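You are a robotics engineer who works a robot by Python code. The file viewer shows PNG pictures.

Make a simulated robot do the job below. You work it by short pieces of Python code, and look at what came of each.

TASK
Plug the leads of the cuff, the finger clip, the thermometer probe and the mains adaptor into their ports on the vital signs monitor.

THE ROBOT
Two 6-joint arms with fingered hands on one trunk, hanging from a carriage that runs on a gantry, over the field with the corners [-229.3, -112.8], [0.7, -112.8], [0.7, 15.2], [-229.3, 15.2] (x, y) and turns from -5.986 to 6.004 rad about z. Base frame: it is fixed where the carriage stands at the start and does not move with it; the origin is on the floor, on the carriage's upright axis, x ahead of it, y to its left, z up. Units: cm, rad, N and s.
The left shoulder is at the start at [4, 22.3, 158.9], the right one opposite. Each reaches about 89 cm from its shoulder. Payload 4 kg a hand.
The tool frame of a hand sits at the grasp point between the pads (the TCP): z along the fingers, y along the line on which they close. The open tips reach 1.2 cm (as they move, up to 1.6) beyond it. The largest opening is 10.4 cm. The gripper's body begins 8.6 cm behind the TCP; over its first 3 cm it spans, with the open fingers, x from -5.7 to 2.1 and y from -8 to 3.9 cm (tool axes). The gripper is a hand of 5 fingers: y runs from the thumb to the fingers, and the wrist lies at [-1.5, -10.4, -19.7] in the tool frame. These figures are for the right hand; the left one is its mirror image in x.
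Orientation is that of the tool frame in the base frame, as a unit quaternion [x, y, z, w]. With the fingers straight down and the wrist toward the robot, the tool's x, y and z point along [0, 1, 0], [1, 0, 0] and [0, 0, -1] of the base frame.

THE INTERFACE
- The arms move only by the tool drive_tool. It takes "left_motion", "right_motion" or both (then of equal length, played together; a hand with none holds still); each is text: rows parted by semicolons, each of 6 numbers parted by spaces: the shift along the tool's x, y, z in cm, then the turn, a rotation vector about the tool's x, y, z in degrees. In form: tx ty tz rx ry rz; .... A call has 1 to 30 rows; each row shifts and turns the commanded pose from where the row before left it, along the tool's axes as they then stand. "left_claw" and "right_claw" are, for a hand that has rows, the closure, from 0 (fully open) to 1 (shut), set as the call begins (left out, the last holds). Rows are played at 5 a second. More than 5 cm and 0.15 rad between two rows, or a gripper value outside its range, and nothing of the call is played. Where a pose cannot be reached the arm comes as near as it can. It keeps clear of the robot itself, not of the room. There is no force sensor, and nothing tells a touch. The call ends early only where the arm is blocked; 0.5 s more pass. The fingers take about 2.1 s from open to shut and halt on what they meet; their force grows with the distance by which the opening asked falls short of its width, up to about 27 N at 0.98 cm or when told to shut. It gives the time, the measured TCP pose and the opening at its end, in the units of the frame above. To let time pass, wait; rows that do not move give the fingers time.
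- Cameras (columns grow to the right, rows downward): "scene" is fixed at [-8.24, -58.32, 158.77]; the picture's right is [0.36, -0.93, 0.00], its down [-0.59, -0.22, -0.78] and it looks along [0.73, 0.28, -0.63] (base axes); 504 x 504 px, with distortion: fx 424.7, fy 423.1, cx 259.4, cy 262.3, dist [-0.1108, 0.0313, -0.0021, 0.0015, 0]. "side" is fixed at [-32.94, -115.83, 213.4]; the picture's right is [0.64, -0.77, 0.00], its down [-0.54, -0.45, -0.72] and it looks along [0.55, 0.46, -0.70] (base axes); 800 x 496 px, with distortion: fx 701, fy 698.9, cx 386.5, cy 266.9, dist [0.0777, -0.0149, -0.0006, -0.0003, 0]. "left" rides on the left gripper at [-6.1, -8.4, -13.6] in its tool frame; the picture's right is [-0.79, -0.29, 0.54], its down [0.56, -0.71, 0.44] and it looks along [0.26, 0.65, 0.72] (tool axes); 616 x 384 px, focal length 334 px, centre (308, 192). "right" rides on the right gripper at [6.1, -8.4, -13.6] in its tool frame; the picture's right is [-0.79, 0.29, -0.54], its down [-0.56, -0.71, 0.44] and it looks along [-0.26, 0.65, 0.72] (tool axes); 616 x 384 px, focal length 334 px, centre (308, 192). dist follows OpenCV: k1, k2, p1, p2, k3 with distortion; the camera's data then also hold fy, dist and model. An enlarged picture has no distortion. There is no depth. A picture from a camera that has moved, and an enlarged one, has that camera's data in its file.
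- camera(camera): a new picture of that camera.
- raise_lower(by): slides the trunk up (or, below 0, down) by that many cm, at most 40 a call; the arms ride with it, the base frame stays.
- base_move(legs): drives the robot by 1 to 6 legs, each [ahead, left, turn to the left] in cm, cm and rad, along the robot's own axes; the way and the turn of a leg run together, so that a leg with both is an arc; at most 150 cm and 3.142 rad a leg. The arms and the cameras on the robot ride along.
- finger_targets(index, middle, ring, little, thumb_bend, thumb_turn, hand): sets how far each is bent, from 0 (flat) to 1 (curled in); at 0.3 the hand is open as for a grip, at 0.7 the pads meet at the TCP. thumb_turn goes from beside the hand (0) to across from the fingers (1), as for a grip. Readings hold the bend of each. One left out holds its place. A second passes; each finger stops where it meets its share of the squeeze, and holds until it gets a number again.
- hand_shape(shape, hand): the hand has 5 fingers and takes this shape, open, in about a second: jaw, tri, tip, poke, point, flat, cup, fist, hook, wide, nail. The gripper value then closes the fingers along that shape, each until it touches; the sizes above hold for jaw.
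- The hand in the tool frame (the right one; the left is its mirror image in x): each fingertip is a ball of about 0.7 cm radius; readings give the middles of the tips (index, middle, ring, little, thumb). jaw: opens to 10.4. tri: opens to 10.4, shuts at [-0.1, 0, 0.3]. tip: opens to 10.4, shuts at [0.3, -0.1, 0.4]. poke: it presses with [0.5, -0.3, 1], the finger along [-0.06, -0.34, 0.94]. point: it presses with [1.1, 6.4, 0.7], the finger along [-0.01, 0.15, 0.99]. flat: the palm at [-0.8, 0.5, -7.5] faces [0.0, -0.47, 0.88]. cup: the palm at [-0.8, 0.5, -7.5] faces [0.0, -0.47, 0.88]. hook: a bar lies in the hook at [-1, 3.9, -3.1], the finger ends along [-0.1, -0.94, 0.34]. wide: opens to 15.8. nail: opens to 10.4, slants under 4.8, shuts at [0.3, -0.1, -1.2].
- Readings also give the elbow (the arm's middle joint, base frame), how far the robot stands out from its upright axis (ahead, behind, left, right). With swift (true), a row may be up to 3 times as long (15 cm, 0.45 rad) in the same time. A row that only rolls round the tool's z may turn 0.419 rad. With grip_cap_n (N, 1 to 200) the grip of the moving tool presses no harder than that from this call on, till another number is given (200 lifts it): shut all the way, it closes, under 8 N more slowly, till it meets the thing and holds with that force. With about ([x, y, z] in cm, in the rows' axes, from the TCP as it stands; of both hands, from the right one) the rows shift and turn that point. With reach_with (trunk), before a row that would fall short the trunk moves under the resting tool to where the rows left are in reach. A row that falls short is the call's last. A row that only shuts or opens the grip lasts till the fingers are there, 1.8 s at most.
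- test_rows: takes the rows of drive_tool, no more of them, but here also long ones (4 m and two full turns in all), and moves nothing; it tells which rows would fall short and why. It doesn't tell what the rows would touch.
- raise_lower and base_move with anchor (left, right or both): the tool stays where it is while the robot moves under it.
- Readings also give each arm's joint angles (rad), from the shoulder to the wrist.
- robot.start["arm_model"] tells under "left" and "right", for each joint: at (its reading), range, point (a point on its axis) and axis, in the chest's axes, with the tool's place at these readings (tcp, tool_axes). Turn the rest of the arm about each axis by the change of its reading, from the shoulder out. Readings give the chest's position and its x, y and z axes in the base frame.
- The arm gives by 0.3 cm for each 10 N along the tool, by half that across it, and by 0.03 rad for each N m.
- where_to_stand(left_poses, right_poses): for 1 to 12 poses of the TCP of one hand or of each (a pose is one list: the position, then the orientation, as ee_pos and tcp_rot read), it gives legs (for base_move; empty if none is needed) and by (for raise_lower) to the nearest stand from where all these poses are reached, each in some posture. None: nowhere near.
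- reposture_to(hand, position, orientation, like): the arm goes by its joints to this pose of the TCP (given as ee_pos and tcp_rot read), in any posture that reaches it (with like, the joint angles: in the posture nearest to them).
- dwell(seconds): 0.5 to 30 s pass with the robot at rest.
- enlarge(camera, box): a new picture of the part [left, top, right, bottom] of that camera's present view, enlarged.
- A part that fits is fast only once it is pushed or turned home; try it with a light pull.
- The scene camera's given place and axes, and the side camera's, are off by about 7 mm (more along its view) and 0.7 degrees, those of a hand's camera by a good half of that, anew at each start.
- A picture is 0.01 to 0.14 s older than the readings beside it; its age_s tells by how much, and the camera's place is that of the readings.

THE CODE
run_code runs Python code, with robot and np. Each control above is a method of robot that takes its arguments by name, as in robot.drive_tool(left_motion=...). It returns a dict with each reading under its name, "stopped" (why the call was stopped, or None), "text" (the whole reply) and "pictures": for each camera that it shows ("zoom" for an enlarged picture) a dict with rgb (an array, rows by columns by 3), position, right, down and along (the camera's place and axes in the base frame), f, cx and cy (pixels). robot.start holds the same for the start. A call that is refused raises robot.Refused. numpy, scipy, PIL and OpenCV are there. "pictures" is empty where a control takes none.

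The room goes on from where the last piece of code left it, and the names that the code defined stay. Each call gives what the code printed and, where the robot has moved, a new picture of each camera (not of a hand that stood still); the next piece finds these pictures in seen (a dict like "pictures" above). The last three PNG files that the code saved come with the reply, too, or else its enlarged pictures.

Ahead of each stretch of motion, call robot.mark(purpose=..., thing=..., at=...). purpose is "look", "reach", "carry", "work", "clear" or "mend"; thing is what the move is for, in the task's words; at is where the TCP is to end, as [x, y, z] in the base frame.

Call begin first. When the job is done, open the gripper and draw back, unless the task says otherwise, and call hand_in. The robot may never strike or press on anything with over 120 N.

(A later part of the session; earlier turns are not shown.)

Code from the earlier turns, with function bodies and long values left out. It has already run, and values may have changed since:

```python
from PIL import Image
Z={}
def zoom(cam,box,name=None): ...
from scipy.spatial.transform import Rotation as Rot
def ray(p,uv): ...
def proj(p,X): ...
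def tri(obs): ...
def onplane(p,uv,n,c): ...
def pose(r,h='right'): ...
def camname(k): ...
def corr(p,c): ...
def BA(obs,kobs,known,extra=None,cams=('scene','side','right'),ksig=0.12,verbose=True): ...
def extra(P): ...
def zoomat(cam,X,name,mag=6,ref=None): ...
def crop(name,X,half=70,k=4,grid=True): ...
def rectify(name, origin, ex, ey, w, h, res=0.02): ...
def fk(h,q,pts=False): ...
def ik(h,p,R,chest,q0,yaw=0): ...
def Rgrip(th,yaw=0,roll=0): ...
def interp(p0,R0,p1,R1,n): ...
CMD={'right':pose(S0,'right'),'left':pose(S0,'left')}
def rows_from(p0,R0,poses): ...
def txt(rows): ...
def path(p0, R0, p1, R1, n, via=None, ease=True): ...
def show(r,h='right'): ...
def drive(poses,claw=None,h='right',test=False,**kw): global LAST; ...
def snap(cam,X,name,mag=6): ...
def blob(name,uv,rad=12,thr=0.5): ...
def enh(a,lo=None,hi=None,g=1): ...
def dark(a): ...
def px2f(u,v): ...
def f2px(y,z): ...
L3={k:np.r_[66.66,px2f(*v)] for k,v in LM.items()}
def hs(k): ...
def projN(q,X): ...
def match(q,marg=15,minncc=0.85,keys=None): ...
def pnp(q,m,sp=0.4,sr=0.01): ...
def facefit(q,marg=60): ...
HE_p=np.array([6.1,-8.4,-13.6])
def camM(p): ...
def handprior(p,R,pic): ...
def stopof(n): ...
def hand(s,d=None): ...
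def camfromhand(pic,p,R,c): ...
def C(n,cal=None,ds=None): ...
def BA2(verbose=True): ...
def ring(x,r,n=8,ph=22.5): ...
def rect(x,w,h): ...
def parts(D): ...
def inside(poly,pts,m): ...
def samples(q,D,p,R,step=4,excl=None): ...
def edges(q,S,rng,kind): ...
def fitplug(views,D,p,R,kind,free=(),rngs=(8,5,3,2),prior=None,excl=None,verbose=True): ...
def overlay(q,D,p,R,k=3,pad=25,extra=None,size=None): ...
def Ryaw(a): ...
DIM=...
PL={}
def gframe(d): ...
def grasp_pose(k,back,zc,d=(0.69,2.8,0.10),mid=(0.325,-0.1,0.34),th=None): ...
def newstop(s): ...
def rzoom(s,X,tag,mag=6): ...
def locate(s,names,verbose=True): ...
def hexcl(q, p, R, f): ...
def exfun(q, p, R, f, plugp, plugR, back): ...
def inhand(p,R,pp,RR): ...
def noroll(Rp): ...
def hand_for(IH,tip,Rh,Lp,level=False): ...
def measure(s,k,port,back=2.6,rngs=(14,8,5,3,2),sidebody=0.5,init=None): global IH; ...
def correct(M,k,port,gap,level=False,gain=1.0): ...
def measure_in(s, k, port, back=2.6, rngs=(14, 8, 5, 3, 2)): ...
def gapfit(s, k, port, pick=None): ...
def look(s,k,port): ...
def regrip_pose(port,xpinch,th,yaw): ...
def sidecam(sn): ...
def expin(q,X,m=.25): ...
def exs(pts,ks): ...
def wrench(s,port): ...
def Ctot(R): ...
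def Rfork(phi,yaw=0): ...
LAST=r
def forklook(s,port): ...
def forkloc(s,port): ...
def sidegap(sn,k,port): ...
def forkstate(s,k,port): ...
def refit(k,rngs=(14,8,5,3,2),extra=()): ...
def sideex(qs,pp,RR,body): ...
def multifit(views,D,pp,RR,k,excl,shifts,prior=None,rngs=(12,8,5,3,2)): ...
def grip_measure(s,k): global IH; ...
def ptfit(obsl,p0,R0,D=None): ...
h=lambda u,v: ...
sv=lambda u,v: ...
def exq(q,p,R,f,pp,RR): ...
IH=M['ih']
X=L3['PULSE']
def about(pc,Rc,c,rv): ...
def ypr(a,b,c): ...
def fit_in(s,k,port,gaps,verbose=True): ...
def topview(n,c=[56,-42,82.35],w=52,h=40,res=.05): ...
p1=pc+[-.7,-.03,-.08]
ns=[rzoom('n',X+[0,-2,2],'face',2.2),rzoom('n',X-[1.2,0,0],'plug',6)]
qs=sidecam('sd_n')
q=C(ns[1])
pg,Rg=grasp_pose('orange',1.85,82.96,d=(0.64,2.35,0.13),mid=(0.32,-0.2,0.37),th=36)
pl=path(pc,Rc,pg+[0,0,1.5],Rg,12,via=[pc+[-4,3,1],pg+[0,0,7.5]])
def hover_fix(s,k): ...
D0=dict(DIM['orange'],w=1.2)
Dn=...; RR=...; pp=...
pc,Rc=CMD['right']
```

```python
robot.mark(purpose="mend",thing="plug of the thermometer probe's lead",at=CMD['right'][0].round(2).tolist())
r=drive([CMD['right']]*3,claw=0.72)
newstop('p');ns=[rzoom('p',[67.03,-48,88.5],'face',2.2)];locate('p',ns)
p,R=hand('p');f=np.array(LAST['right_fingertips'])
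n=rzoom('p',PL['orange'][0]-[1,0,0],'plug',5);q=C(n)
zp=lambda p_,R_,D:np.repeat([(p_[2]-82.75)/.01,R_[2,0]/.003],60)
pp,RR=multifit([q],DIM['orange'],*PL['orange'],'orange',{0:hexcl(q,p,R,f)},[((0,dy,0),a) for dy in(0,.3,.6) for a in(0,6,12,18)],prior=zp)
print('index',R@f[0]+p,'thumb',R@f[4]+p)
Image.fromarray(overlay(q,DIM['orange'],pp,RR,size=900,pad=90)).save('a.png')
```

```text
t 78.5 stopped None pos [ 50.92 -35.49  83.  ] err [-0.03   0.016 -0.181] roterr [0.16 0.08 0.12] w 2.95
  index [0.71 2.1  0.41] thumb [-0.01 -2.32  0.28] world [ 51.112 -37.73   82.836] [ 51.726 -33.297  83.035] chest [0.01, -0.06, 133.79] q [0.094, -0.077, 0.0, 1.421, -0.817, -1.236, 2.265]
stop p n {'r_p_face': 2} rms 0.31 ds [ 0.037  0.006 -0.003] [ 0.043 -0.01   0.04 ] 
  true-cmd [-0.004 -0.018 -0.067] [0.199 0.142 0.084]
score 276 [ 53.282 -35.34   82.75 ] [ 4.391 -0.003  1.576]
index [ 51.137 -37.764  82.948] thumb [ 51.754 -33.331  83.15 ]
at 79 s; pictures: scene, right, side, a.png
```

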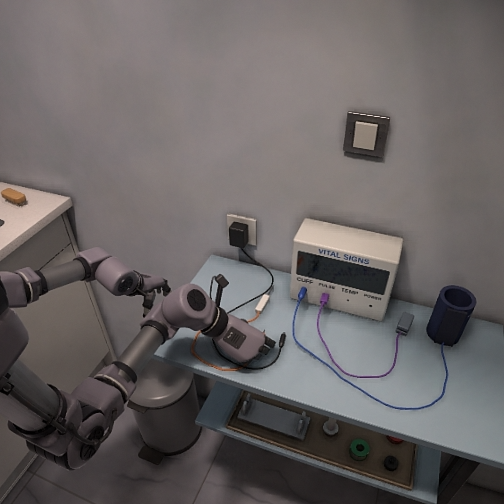

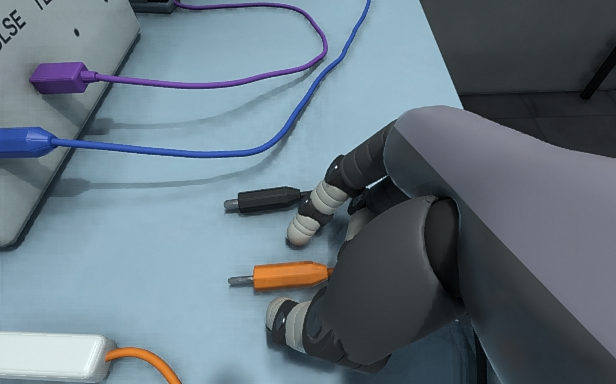

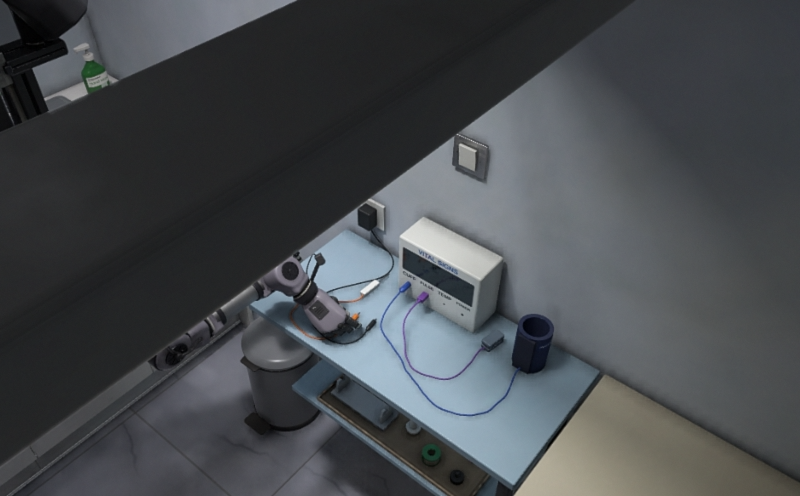

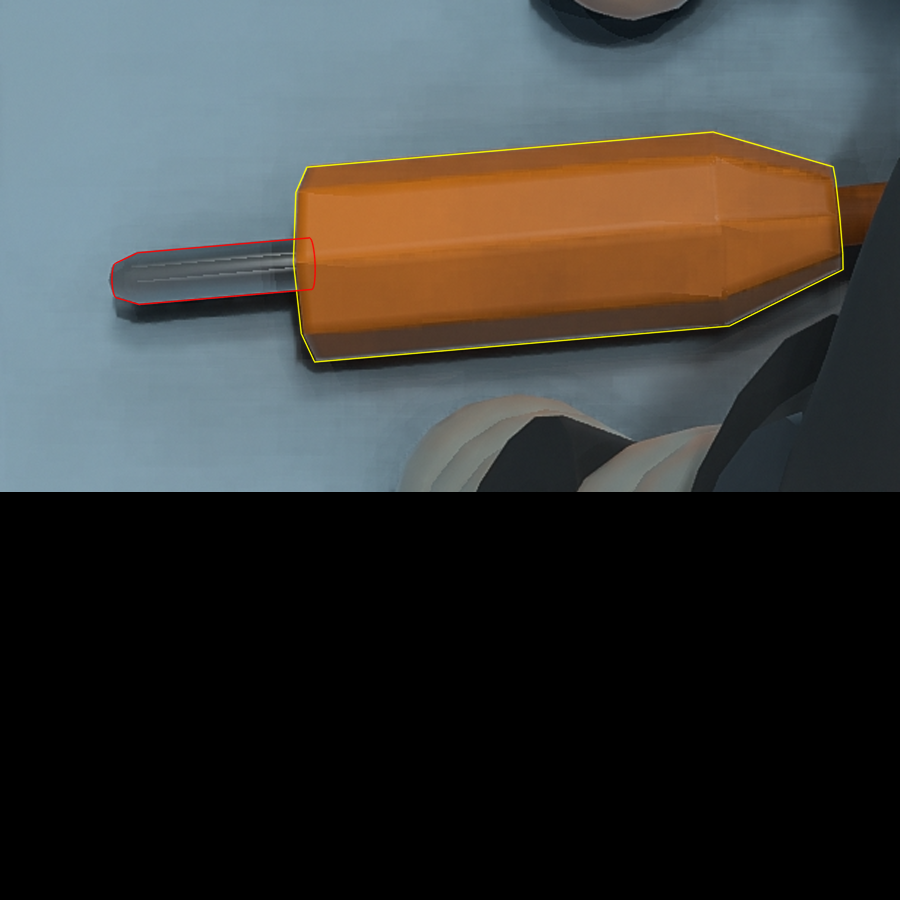

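```python
PL['orange']=(pp,Ryaw(4.4))
pg,Rg=grasp_pose('orange',1.85,82.76,d=(0.64,2.35,0.08),mid=(0.32,-0.15,0.36),th=35)
for n,t in(('littlePIP',[-5.5,1.77,-4.6]),('index',[.7,2.1,.4]),('thumb',[-.01,-2.3,.28]),('index at touch',[.66,1.15,.4]),('thumb at touch',[-.01,-1.4,.3])): print(n,Rg@t+pg)
offp=p-CMD['right'][0];offr=R@CMD['right'][1].T
r=drive(path(*CMD['right'],pg-offp,offr.T@Rg,3))
r=drive([CMD['right']]*4,claw=1.0,grip_cap_n=10)
def grip_measure(s,k,face=[67.03,-50,88.5]):
    global IH
    newstop(s);locate(s,[rzoom(s,face,'face',2.2)]);p,R=hand(s);f=np.array(LAST['right_fingertips'])
    n=rzoom(s,PL[k][0]-PL[k][1][:,0]*0.9,'plug',6);q=C(n)
    snap('side',PL[k][0],'sd_'+s,6);qs=C('sd_'+s)
    sh=[((0,dy,0),a) for dy in(-.25,0,.25,.5) for a in(-4,0,4,8)]
    pp,RR=multifit([q,qs],DIM[k],*PL[k],k,{0:exq(q,p,R,f,*PL[k]),1:sideex(qs,*PL[k],.5)},sh)
    Image.fromarray(np.hstack([overlay(q,DIM[k],pp,RR,size=700,pad=80,extra=[R@f[0]+p,R@f[4]+p]),overlay(qs,DIM[k],pp,RR,size=700,pad=40)])).save('a.png')
    a=RR[:,0];yl=np.cross([0,0,1],a);yl/=np.linalg.norm(yl);B=np.array([a,yl,np.cross(a,yl)])
    IH=inhand(p,R,pp,RR);print('index in plug',B@(R@f[0]+p-pp),'thumb',B@(R@f[4]+p-pp),'tilt',LAST['chest axes'][0])
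    return p,R,pp,RR
p,R,pp,RR=grip_measure('q','orange')
```

```text
littlePIP [ 43.61  -36.245  83.319]
index [ 51.409 -37.762  82.659]
thumb [ 51.468 -33.311  82.909]
index at touch [ 51.527 -36.824  82.756]
thumb at touch [ 51.336 -34.192  82.78 ]
t 79.6 stopped None pos [ 50.82 -35.65  82.98] err [-0.134 -0.099  0.056] roterr [-0.03 -0.2  -0.01] w 2.98
  index [0.75 2.06 0.39] thumb [-0.01 -2.32  0.28] world [ 51.317 -37.816  82.836] [ 51.344 -33.373  83.029] chest [0.02, -0.08, 133.8] q [0.059, -0.049, 0.0, 1.477, -0.738, -1.173, 2.136]
t 81.9 stopped None pos [ 50.97 -35.51  83.  ] err [0.016 0.041 0.076] roterr [ 0.18 -0.33  0.06] w 0.89
  index [0.58 0.9  0.34] thumb [-0.01 -1.26  0.25] world [ 51.488 -36.505  82.939] [ 51.307 -34.271  82.949] chest [0.05, -0.07, 133.8] q [0.059, -0.047, 0.0, 1.478, -0.731, -1.171, 2.135]
stop q n {'r_q_face': 3} rms 0.2 ds [ 0.036 -0.001  0.021] [ 0.071 -0.007  0.019] 
  true-cmd [ 0.121 -0.024  0.151] [ 0.286 -0.268  0.123]
score 236 [ 53.263 -35.3    82.773] [ 5.456 -0.929  0.749]
index in plug [-1.778 -1.105  0.267] thumb [-1.749  1.136  0.281] tilt [1.0, 0.0, 0.0004]
at 82 s; pictures: scene, right, side, a.png
```

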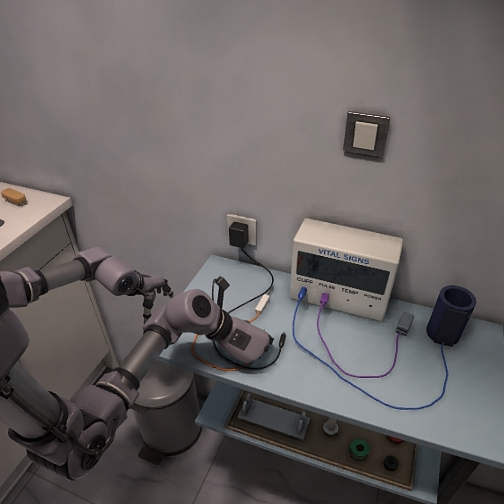

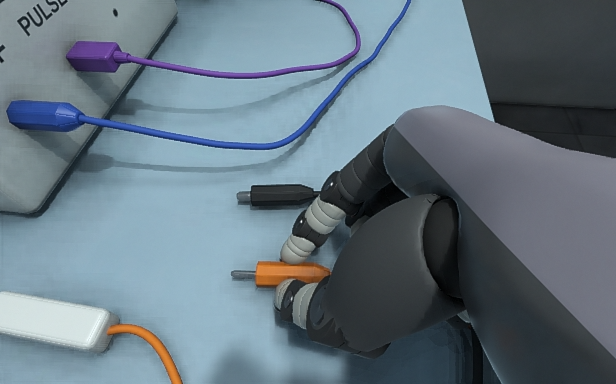

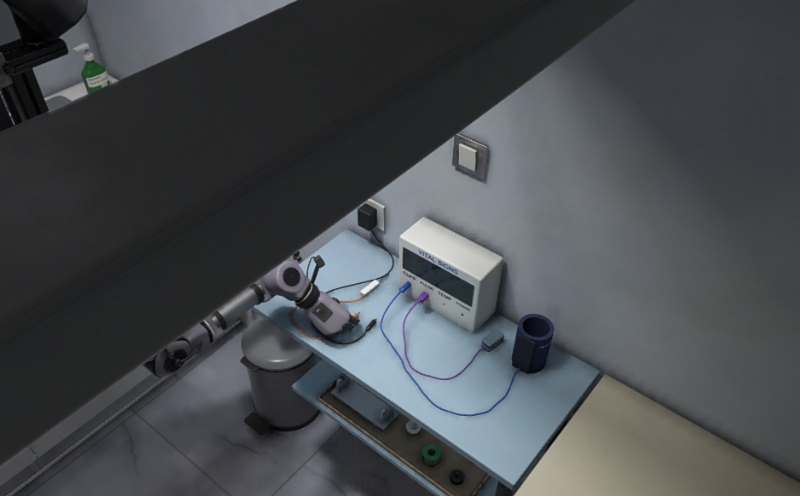

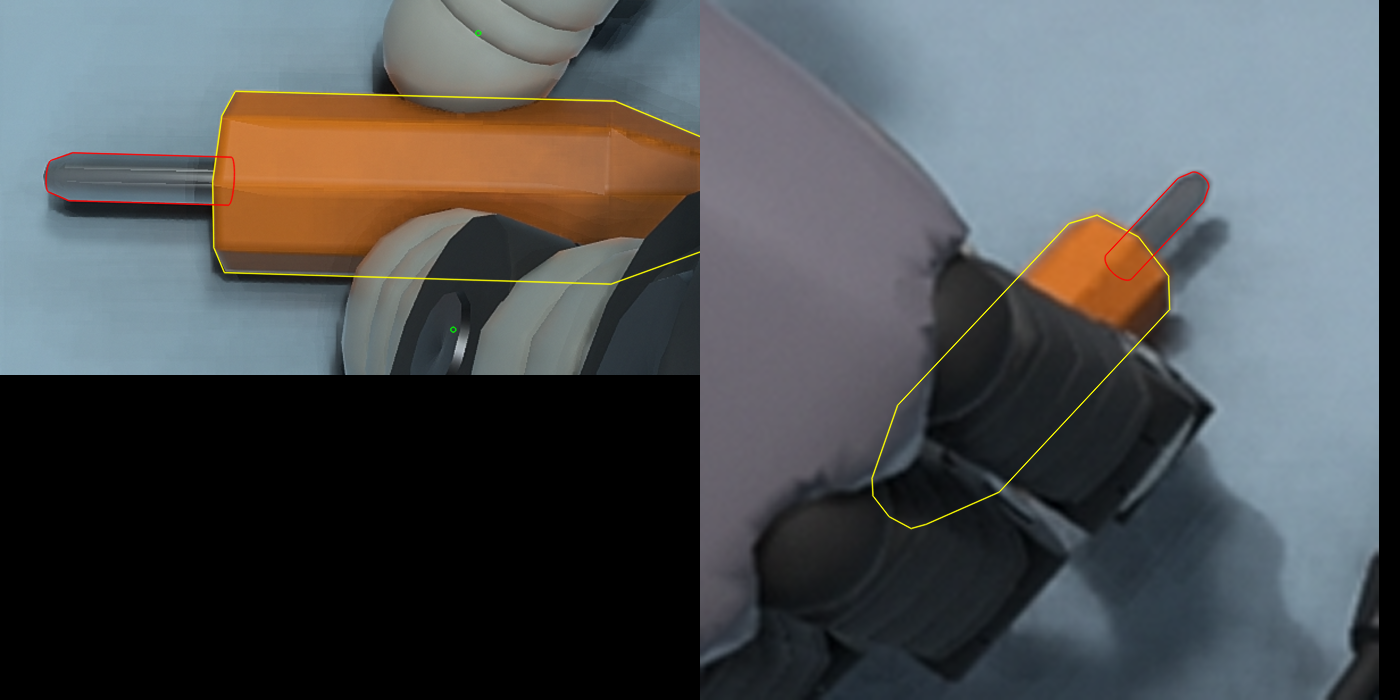

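```python
pc,Rc=CMD['right']
robot.mark(purpose="carry",thing="plug of the thermometer probe's lead",at=(L3['TEMP']-[4.5,0,0]).round(2).tolist())
r=drive([(pc,Rc),(pc+[0,0,.3],Rc),(pc+[0,0,.9],Rc)],claw=1.0,grip_cap_n=18)
PL['orange']=(pp+[0,0,.65],RR)
p,R,pp,RR=grip_measure('r','orange')
```

```text
t 83.0 stopped None pos [ 50.91 -35.55  83.83] err [-0.044  0.001  0.006] roterr [ 0.21 -0.01  0.07] w 0.66
  index [0.58 0.9  0.34] thumb [-0.1  -1.17  0.33] world [ 51.428 -36.545  83.766] [ 51.206 -34.38   83.651] chest [0.01, -0.06, 133.79] q [0.059, -0.051, 0.0, 1.504, -0.728, -1.194, 2.115]
stop r n {'r_r_face': 5} rms 0.14 ds [ 0.03  -0.042  0.015] [ 0.023 -0.019  0.03 ] 
  true-cmd [-0.047 -0.011  0.036] [0.24  0.003 0.078]
score 234 [ 53.115 -35.299  83.447] [ 6.345 -1.198  0.439]
index in plug [-1.811 -1.063  0.386] thumb [-1.796  1.112  0.272] tilt [1.0, 0.0, 0.0]
at 83 s; pictures: scene, right, side, a.png
```

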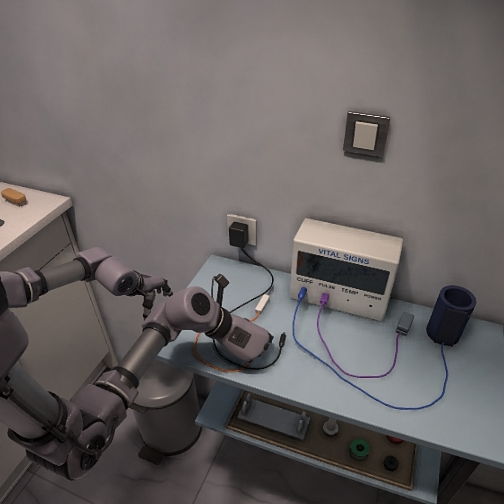

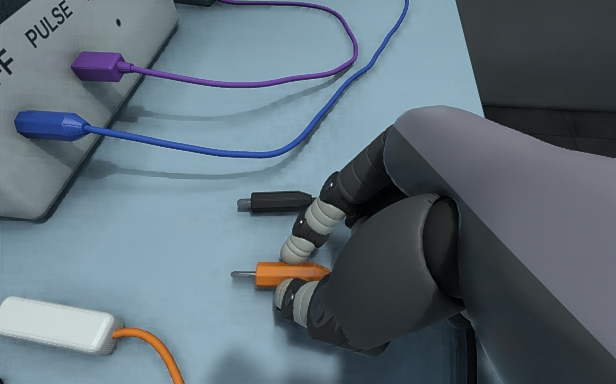

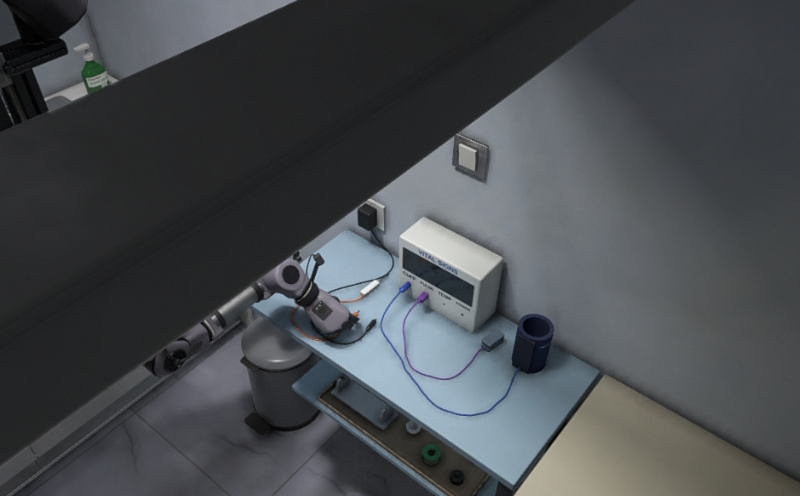

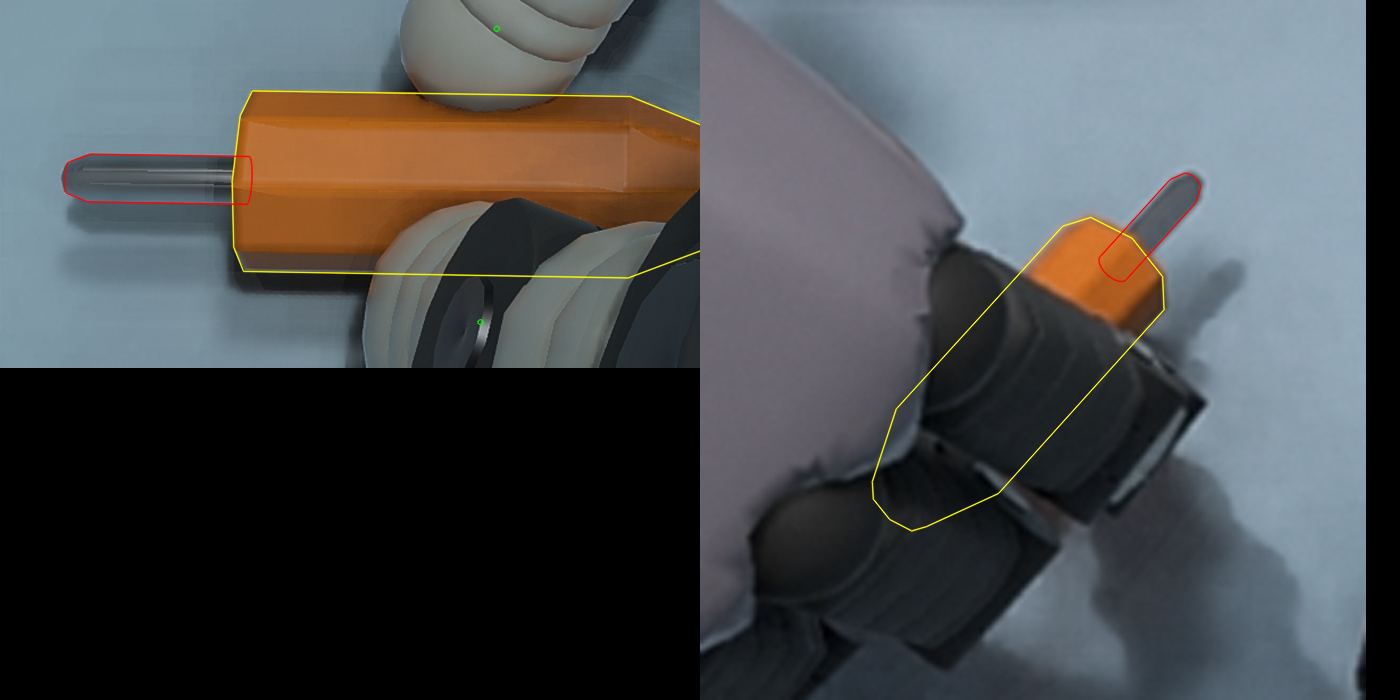

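```python
pt,Rt=hand_for(IH,L3['TEMP']-[0.9,0,0],R,DIM['orange']['Lp'])
pcm=pt-[-.03,-.03,.03];Rcm=Rot.from_rotvec(-np.radians([0.15,-.25,.15])).as_matrix()@Rt
print(pcm,'camera at end',Rcm@HE_p+pcm+[2.3,0,0])
robot.mark(purpose="carry",thing="plug of the thermometer probe's lead",at=pcm.round(2).tolist())
pc,Rc=CMD['right']
pl=path(pc,Rc,pcm,Rcm,18,via=[pc+[-.5,-2,4.0],[49.5,-53.5,87.6],[55,pcm[1]-.5,pcm[2]+.3]])
print(np.array([a for a,b in pl[::2]]))
r=drive(pl)
M=measure('s','orange','TEMP',back=2.9,rngs=(20,12,8,5,3,2))
```

```text
[ 62.606 -52.037  87.484] camera at end [ 64.472 -45.043 103.092]
[[ 50.892 -35.862  84.28 ]
 [ 50.727 -37.416  85.364]
 [ 50.654 -40.415  86.364]
 [ 50.98  -44.324  87.07 ]
 [ 52.023 -48.059  87.459]
 [ 53.916 -50.687  87.613]
 [ 56.485 -51.94   87.634]
 [ 59.279 -52.206  87.588]
 [ 61.708 -52.097  87.517]]
t 87.1 stopped None pos [ 62.47 -52.01  87.3 ] err [-0.136  0.027 -0.184] roterr [-0.31  0.02  0.35] w 0.7
  index [0.58 0.9  0.34] thumb [ 0.01 -1.28  0.26] world [ 62.877 -53.055  87.232] [ 62.962 -50.802  87.233] chest [0.02, -0.06, 133.79] q [0.529, 0.243, 0.0, 0.915, -0.483, -1.107, 2.131]
stop s n {'r_s_face': 8, 'r_s_plug': 1, 'r_s_port': 4} rms 0.11 ds [0.036 0.03  0.044] [ 0.11  -0.395  0.009] 
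  true-cmd [-0.091  0.024 -0.097] [-0.165 -0.341  0.324]
side landmarks 21 shift [ 0.187 -0.126]
orange n 200 med 0.19 p [ 64.765 -52.06   86.936] ypr [-1.16 -1.97 -9.21] sd [0.006 0.007 0.017] [0.62 0.44 0.2 ] {}
tip-port [-0.927 -0.039 -0.072] shoulder-port [-2.261 -0.011 -0.118] axis [ 0.999 -0.02   0.034] in-hand change [ 0.035 -0.069  0.006] [-9.416 -1.793 -1.502]
at 87 s; pictures: scene, right, side, a.png
```

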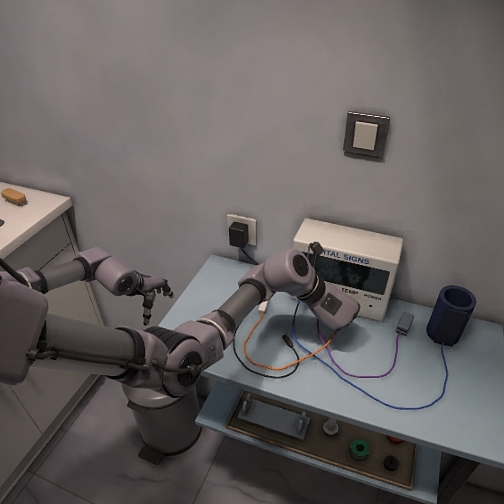

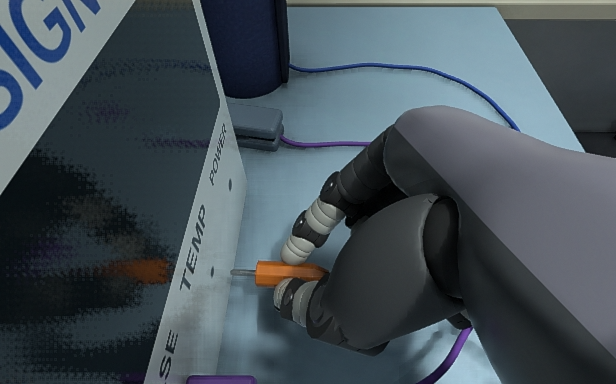

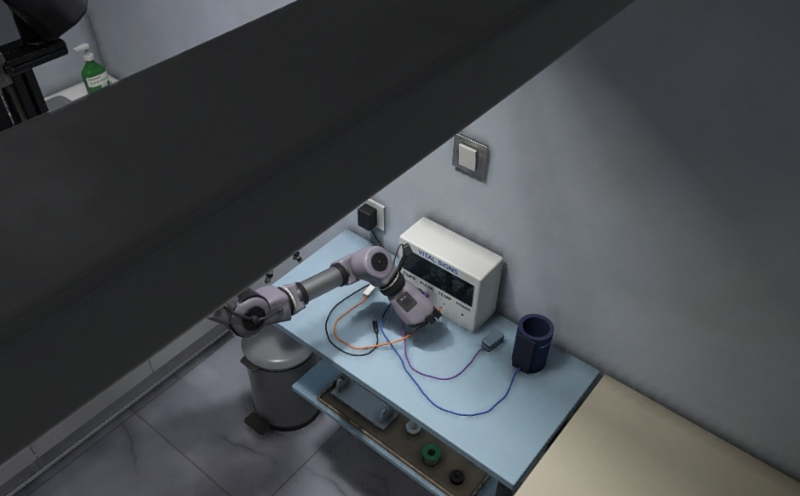

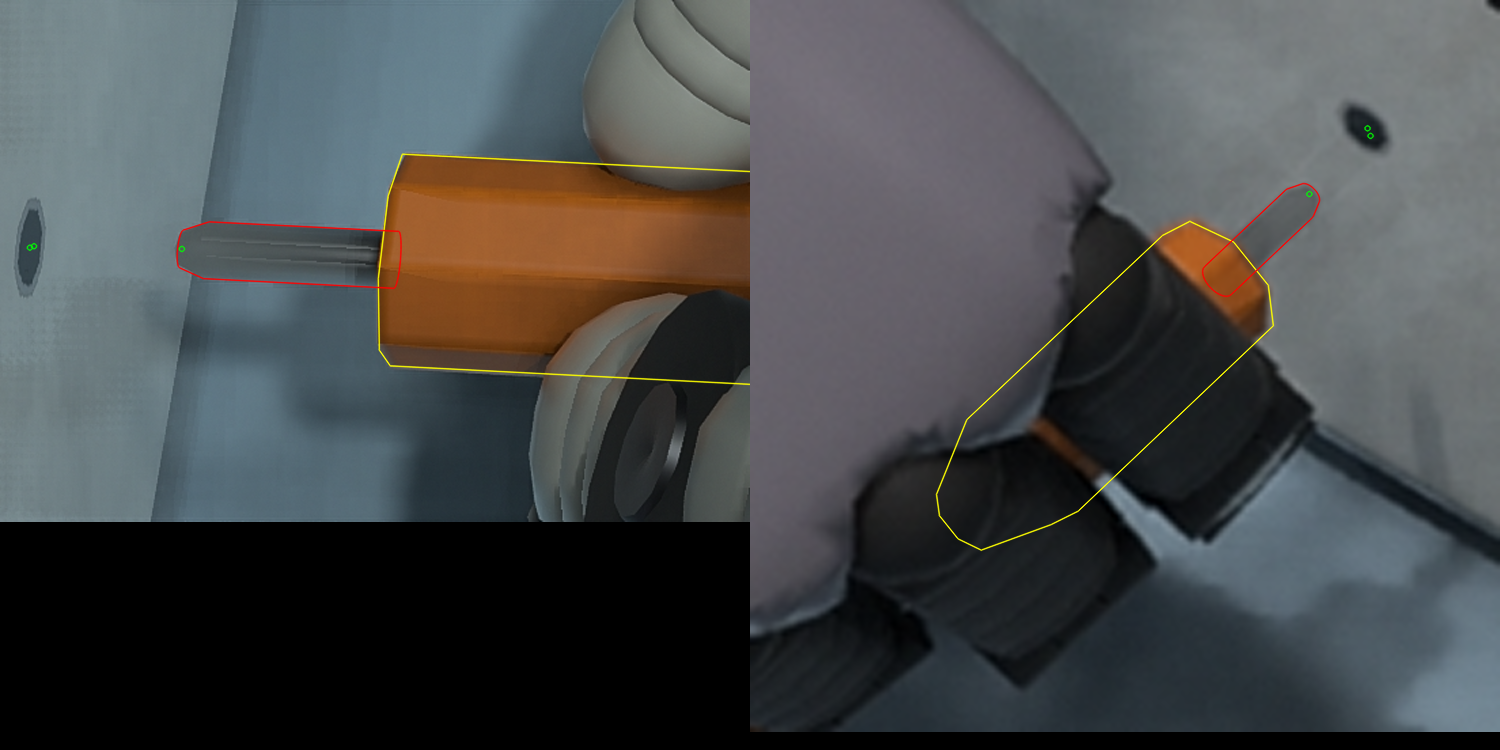

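```python
IH=M['ih']
pn,Rn=correct(M,'orange','TEMP',0.2,gain=0.85)
robot.mark(purpose="work",thing="plug of the thermometer probe's lead",at=(pn+[1.55,0,0]).round(2).tolist())
r=drive(path(*CMD['right'],pn,Rn,3))
M=measure('t','orange','TEMP',back=2.9,rngs=(10,6,4,3,2))
```

```text
t 88.1 stopped None pos [ 63.09 -52.03  87.6 ] err [-0.255  0.03  -0.06 ] roterr [ 0.07 -0.04 -0.26] w 0.7
  index [0.58 0.9  0.34] thumb [ 0.01 -1.28  0.26] world [ 63.502 -53.072  87.513] [ 63.572 -50.818  87.527] chest [0.0, -0.05, 133.79] q [0.572, 0.241, 0.0, 0.866, -0.476, -1.114, 2.1]
stop t n {'r_t_face': 8, 'r_t_plug': 1, 'r_t_port': 4} rms 0.16 ds [0.075 0.054 0.026] [ 0.147 -0.413  0.052] 
  true-cmd [-0.168  0.05  -0.015] [ 0.262 -0.367 -0.115]
side landmarks 18 shift [ 0.188 -0.134]
orange n 202 med 0.18 p [ 65.4   -52.021  87.146] ypr [-1.37  0.72 -1.06] sd [0.005 0.007 0.018] [1.66 0.36 0.15] {}
tip-port [-0.291 -0.004  0.075] shoulder-port [-1.626  0.028  0.092] axis [ 1.    -0.024 -0.013] in-hand change [-0.014  0.01   0.015] [ 7.775  0.901 -0.782]
at 88 s; pictures: scene, right, side, a.png
```

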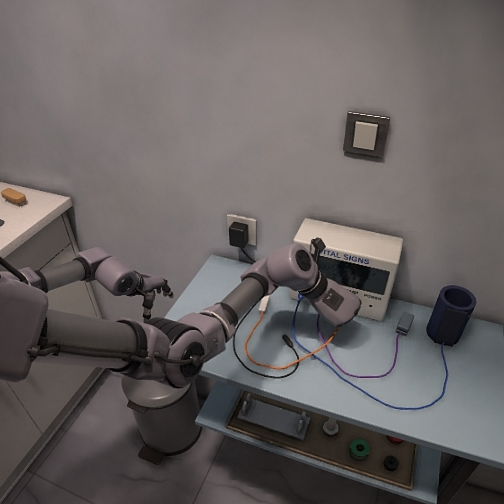

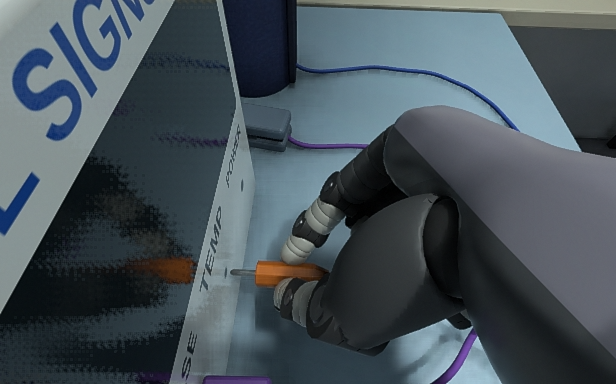

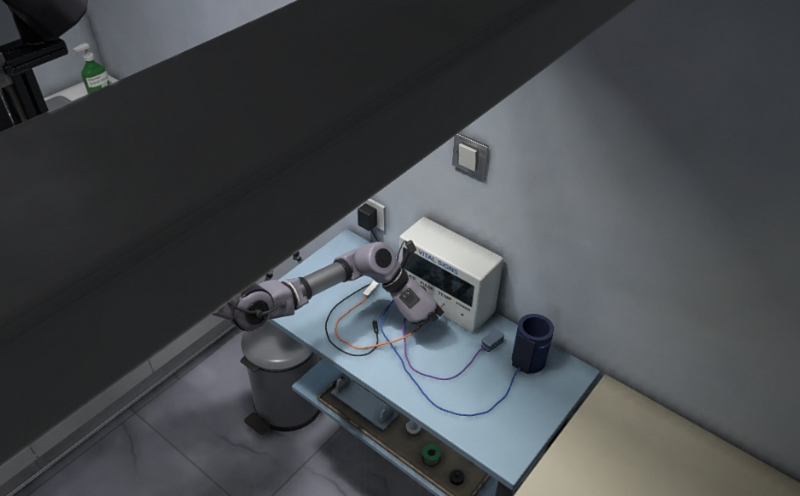

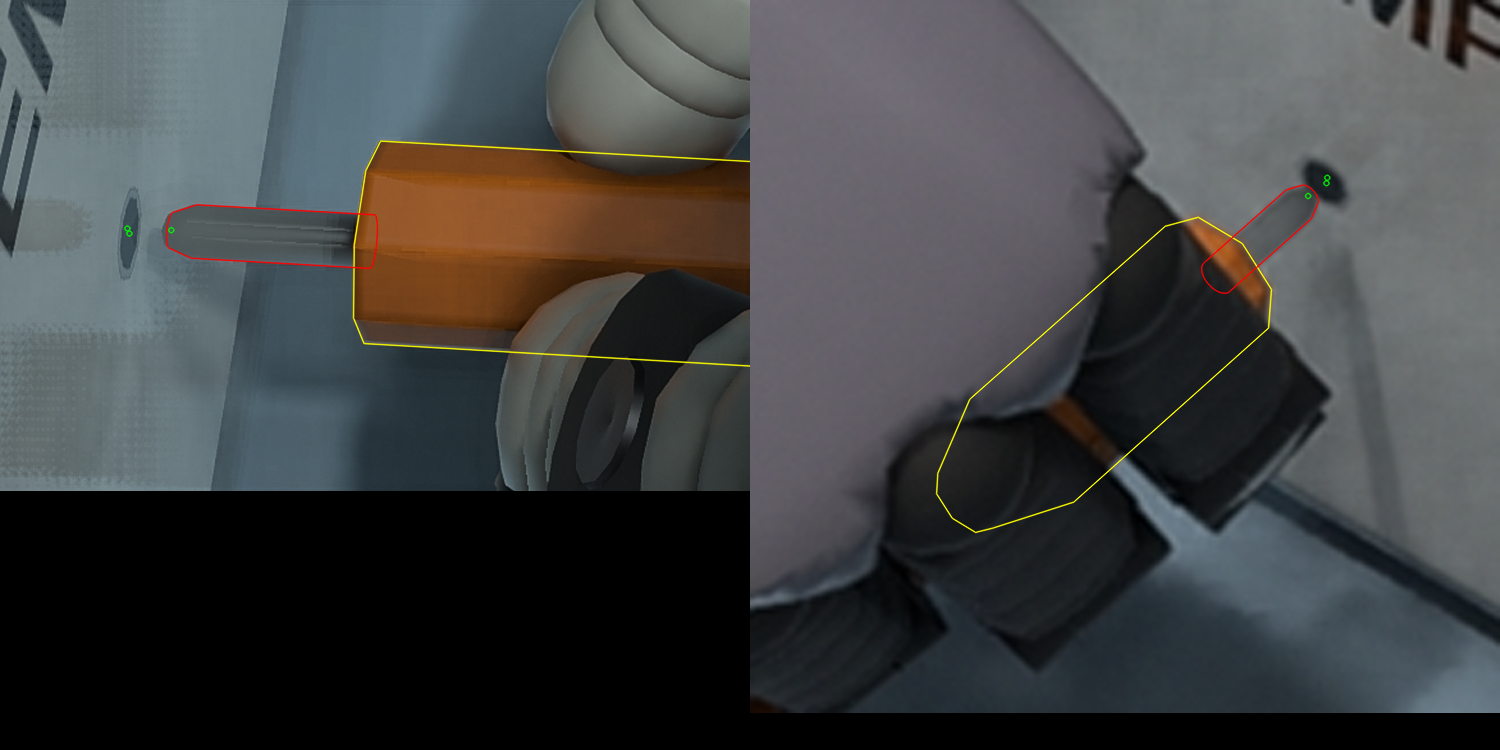

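```python
IH=M['ih']
pc,Rc=CMD['right']
r=drive([(pc+[.12,0,-.07],Rc),(pc+[.22,0,-.07],Rc)])
M=measure('u','orange','TEMP',back=2.9,rngs=(6,4,3,2))
```

```text
t 88.8 stopped None pos [ 63.4  -51.9   87.52] err [-0.165  0.16  -0.07 ] roterr [ 0.18 -0.05 -0.23] w 0.44
  index [0.55 0.89 0.5 ] thumb [ 0.03 -1.14  0.31] world [ 63.875 -52.93   87.282] [ 63.887 -50.83   87.402] chest [0.02, -0.05, 133.79] q [0.585, 0.237, 0.0, 0.843, -0.483, -1.105, 2.105]
stop u n {'r_u_face': 8, 'r_u_plug': 1, 'r_u_port': 3} rms 0.17 ds [ 0.014 -0.07   0.014] [ 0.013 -0.042  0.056] 
  true-cmd [-0.115  0.084 -0.011] [ 0.191 -0.001 -0.149]
side landmarks 13 shift [ 0.186 -0.135]
orange n 120 med 0.69 p [ 65.676 -51.954  87.047] ypr [ 1.01 -4.11  6.16] sd [0.007 0.009 0.024] [3.17 0.49 0.42] {}
tip-port [-0.019  0.118  0.089] shoulder-port [-1.35   0.095 -0.007] axis [0.997 0.018 0.072] in-hand change [ 0.006  0.035 -0.019] [ 7.277 -5.217  2.606]
at 89 s; pictures: scene, side, a.png
```

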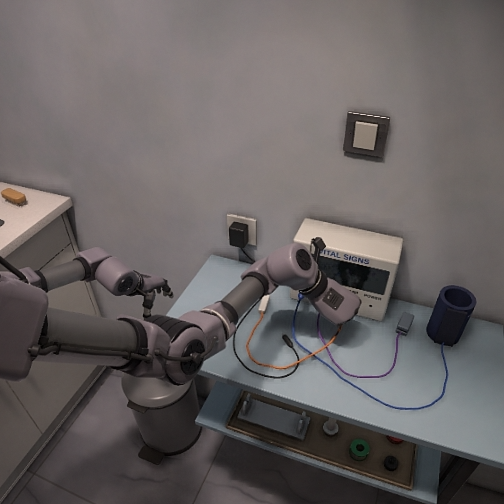

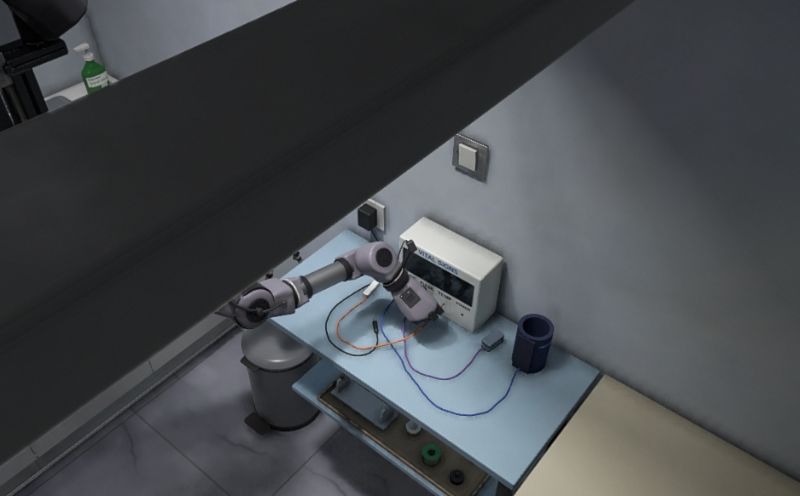

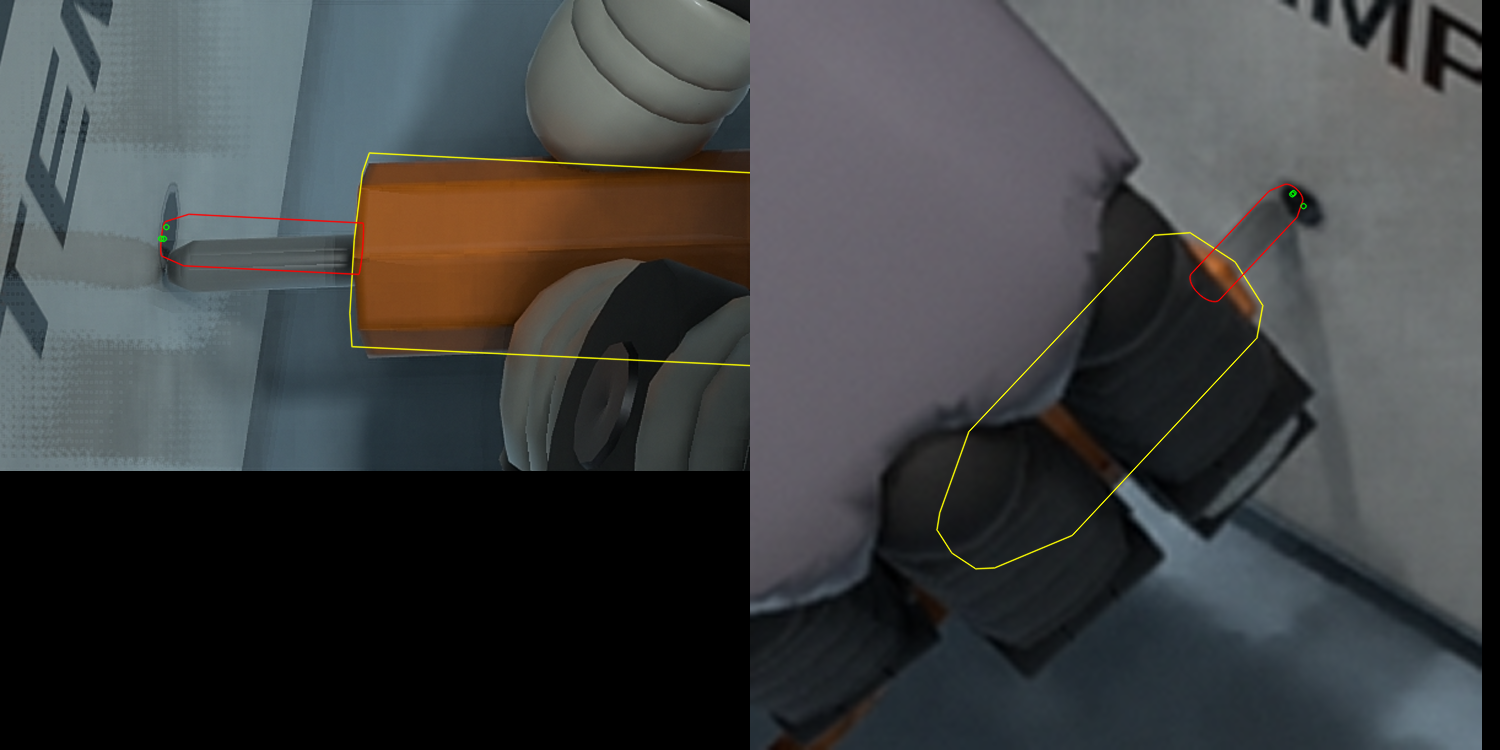

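```python
print(LAST['chest axes'][0],LAST['right_bend'])
X=L3['TEMP'];q,qs,p,R=M['q'],M['qs'],M['p'],M['R'];f=np.array(LAST['right_fingertips'])
p0_,R0_=R@IH[0]+p,R@IH[1]
pp,RR=multifit([q,qs],DIM['orange'],p0_,R0_,'orange',{0:exq(q,p,R,f,p0_,R0_),1:sideex(qs,p0_,R0_,.5)},[((0,dy,dz),a) for dy in(0.05,.15) for dz in(0,-.12) for a in(2,5,8)])
tip=pp+RR[:,0]*DIM['orange']['Lp'];print('tip-port',tip-X,RR[:,0])
a=RR[:,0];yl=np.cross([0,0,1],a);yl/=np.linalg.norm(yl);B=np.array([a,yl,np.cross(a,yl)])
print('index in plug',B@(R@f[0]+p-pp),'thumb',B@(R@f[4]+p-pp))
Image.fromarray(np.hstack([overlay(q,DIM['orange'],pp,RR,size=750,pad=80,extra=[X,tip]),overlay(qs,DIM['orange'],pp,RR,size=750,pad=20,extra=[X,tip])])).save('a.png')
Image.fromarray(np.vstack([enh(Z['r_t_plug']['rgb'],g=.8),enh(Z['r_u_plug']['rgb'],g=.8)])).resize((924,1152),Image.BICUBIC).save('b.png')
```

```text
[1.0, 0.0, 0.0001] [0.67, 1.0, 1.0, 1.0, 0.67, 1.0]
score 214 [ 65.641 -51.917  86.941] [  4.421   0.554 -10.207]
tip-port [-0.054  0.235 -0.126] [ 0.997  0.077 -0.01 ]
index in plug [-1.797 -0.953  0.382] thumb [-1.627  1.14   0.505]
at 89 s; pictures: a.png, b.png
```

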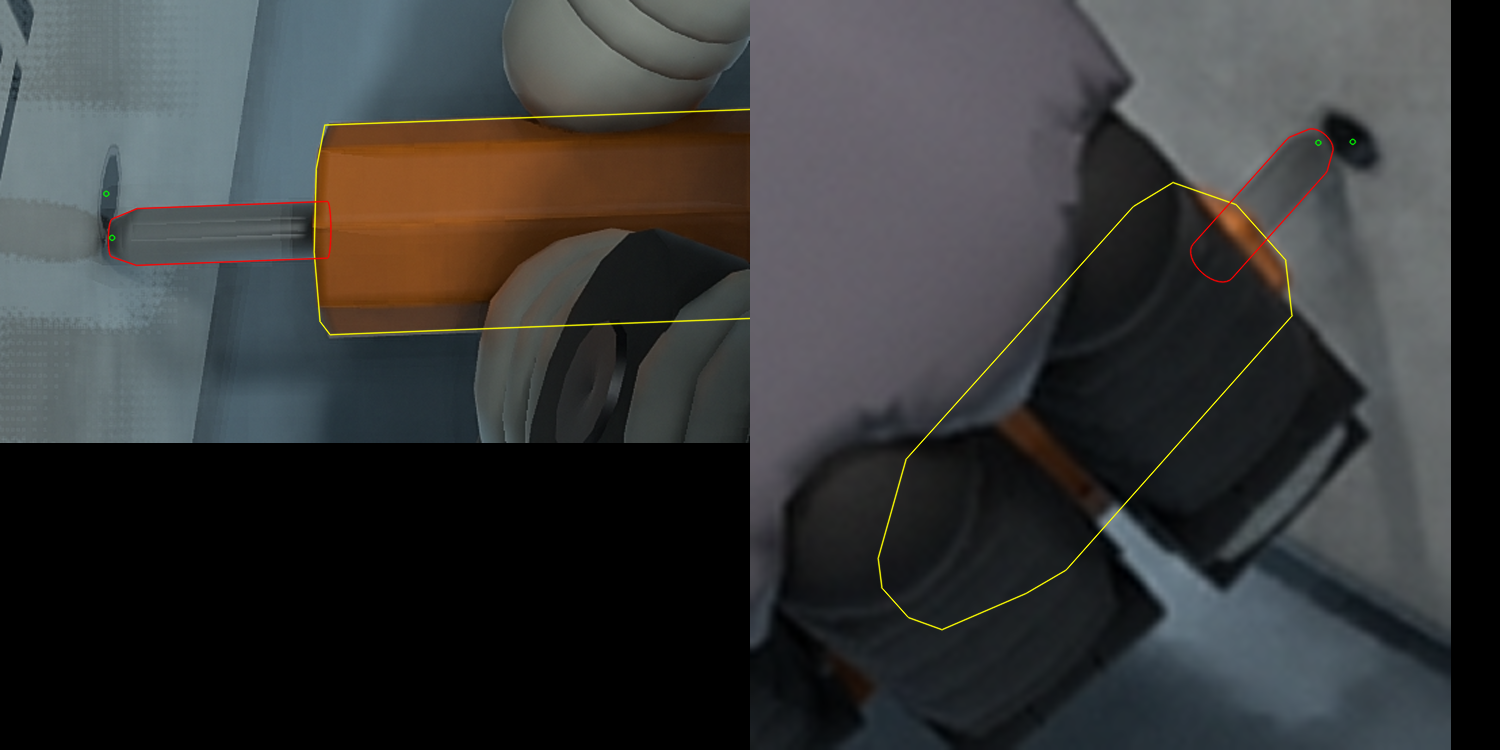

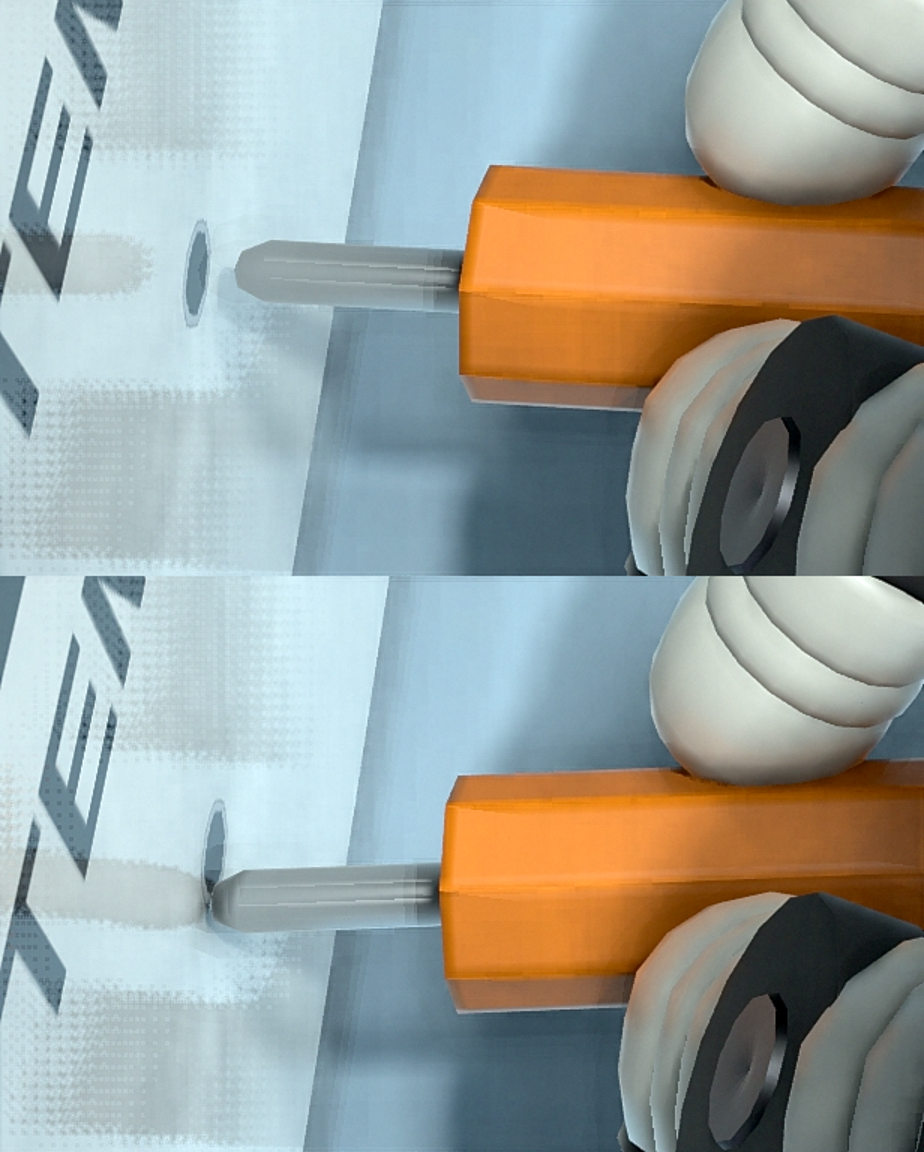

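```python
M.update(pp=pp,RR=RR,tip=tip,ih=inhand(p,R,pp,RR));IH=M['ih']
pn,Rn=correct(M,'orange','TEMP',0.13,gain=1.0)
r=drive(path(*CMD['right'],pn,Rn,2,ease=False))
def measure2(s,k,port,spread=((0,0,0,0),(0,.06,0,3),(0,-.06,0,-3),(0,.12,-.08,6),(0,0,-.1,0))):
    newstop(s);X=L3[port];D=DIM[k]
    p,R=hand(s);pp,RR=R@IH[0]+p,R@IH[1]
    ns=[rzoom(s,X+[0,-4,2.0],'face',2.2),rzoom(s,.5*(X+pp-RR[:,0]*1.5),'plug',6),rzoom(s,X+[0,0,1.5],'port',4)]
    p,R=locate(s,ns);f=np.array(LAST['right_fingertips']);p0,R0=R@IH[0]+p,R@IH[1]
    snap('side',X+[-1,-2,1],'sd_'+s,6);qs=sidecam('sd_'+s);q=C(ns[1])
    e0=exq(q,p,R,f,p0,R0);e1=sideex(qs,p0,R0,.5)
    deep=(p0+R0[:,0]*D['Lp'])[0]>X[0]+.02
    ex={0:(lambda a,b:e0(a,b)|expin(q,X,.12)(a,b)) if deep else e0,1:(lambda a,b:e1(a,b)|expin(qs,X,.25)(a,b)) if deep else e1}
    pp,RR=multifit([q,qs],D,p0,R0,k,ex,[(t[:3],t[3]) for t in spread])
    tip=pp+RR[:,0]*D['Lp'];new=inhand(p,R,pp,RR)
    a=RR[:,0];yl=np.cross([0,0,1],a);yl/=np.linalg.norm(yl);B=np.array([a,yl,np.cross(a,yl)])
    print('tip-port',tip-X,'axis',a,'in-hand change',R@(new[0]-IH[0]),'\nindex in plug',B@(R@f[0]+p-pp),'thumb',B@(R@f[4]+p-pp),'tilt',LAST['chest axes'][0])
    Image.fromarray(np.hstack([overlay(q,D,pp,RR,size=750,pad=80,extra=[X,tip]),overlay(qs,D,pp,RR,size=750,pad=20,extra=[X,tip])])).save('a.png')
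    return dict(p=p,R=R,pp=pp,RR=RR,tip=tip,ih=new,q=q,qs=qs)
M=measure2('v','orange','TEMP')
```

```text
t 89.7 stopped None pos [ 63.35 -52.05  87.67] err [-0.131 -0.027 -0.012] roterr [-0.14 -0.11 -0.02] w 0.44
  index [0.58 0.36 0.24] thumb [ 0.09 -0.69  0.26] world [ 63.811 -52.604  87.735] [ 63.787 -51.457  87.576] chest [0.01, -0.06, 133.8] q [0.606, 0.223, 0.0, 0.81, -0.525, -1.133, 2.187]
stop v n {'r_v_face': 8, 'r_v_plug': 3, 'r_v_port': 4} rms 0.13 ds [0.09  0.091 0.082] [ 0.126 -0.394  0.01 ] 
  true-cmd [-0.031  0.069  0.067] [ 0.025 -0.446  0.054]
score 32 [ 66.098 -51.928  86.263] [-11.948 -48.762  63.688]
tip-port [-0.067 -0.062  0.213] axis [ 0.645 -0.136  0.752] in-hand change [ 0.448  0.13  -0.886] 
index in plug [-0.164 -1.019  2.543] thumb [-0.454  0.099  2.636] tilt [1.0, 0.0, 0.0]
at 90 s; pictures: scene, right, side, a.png
```

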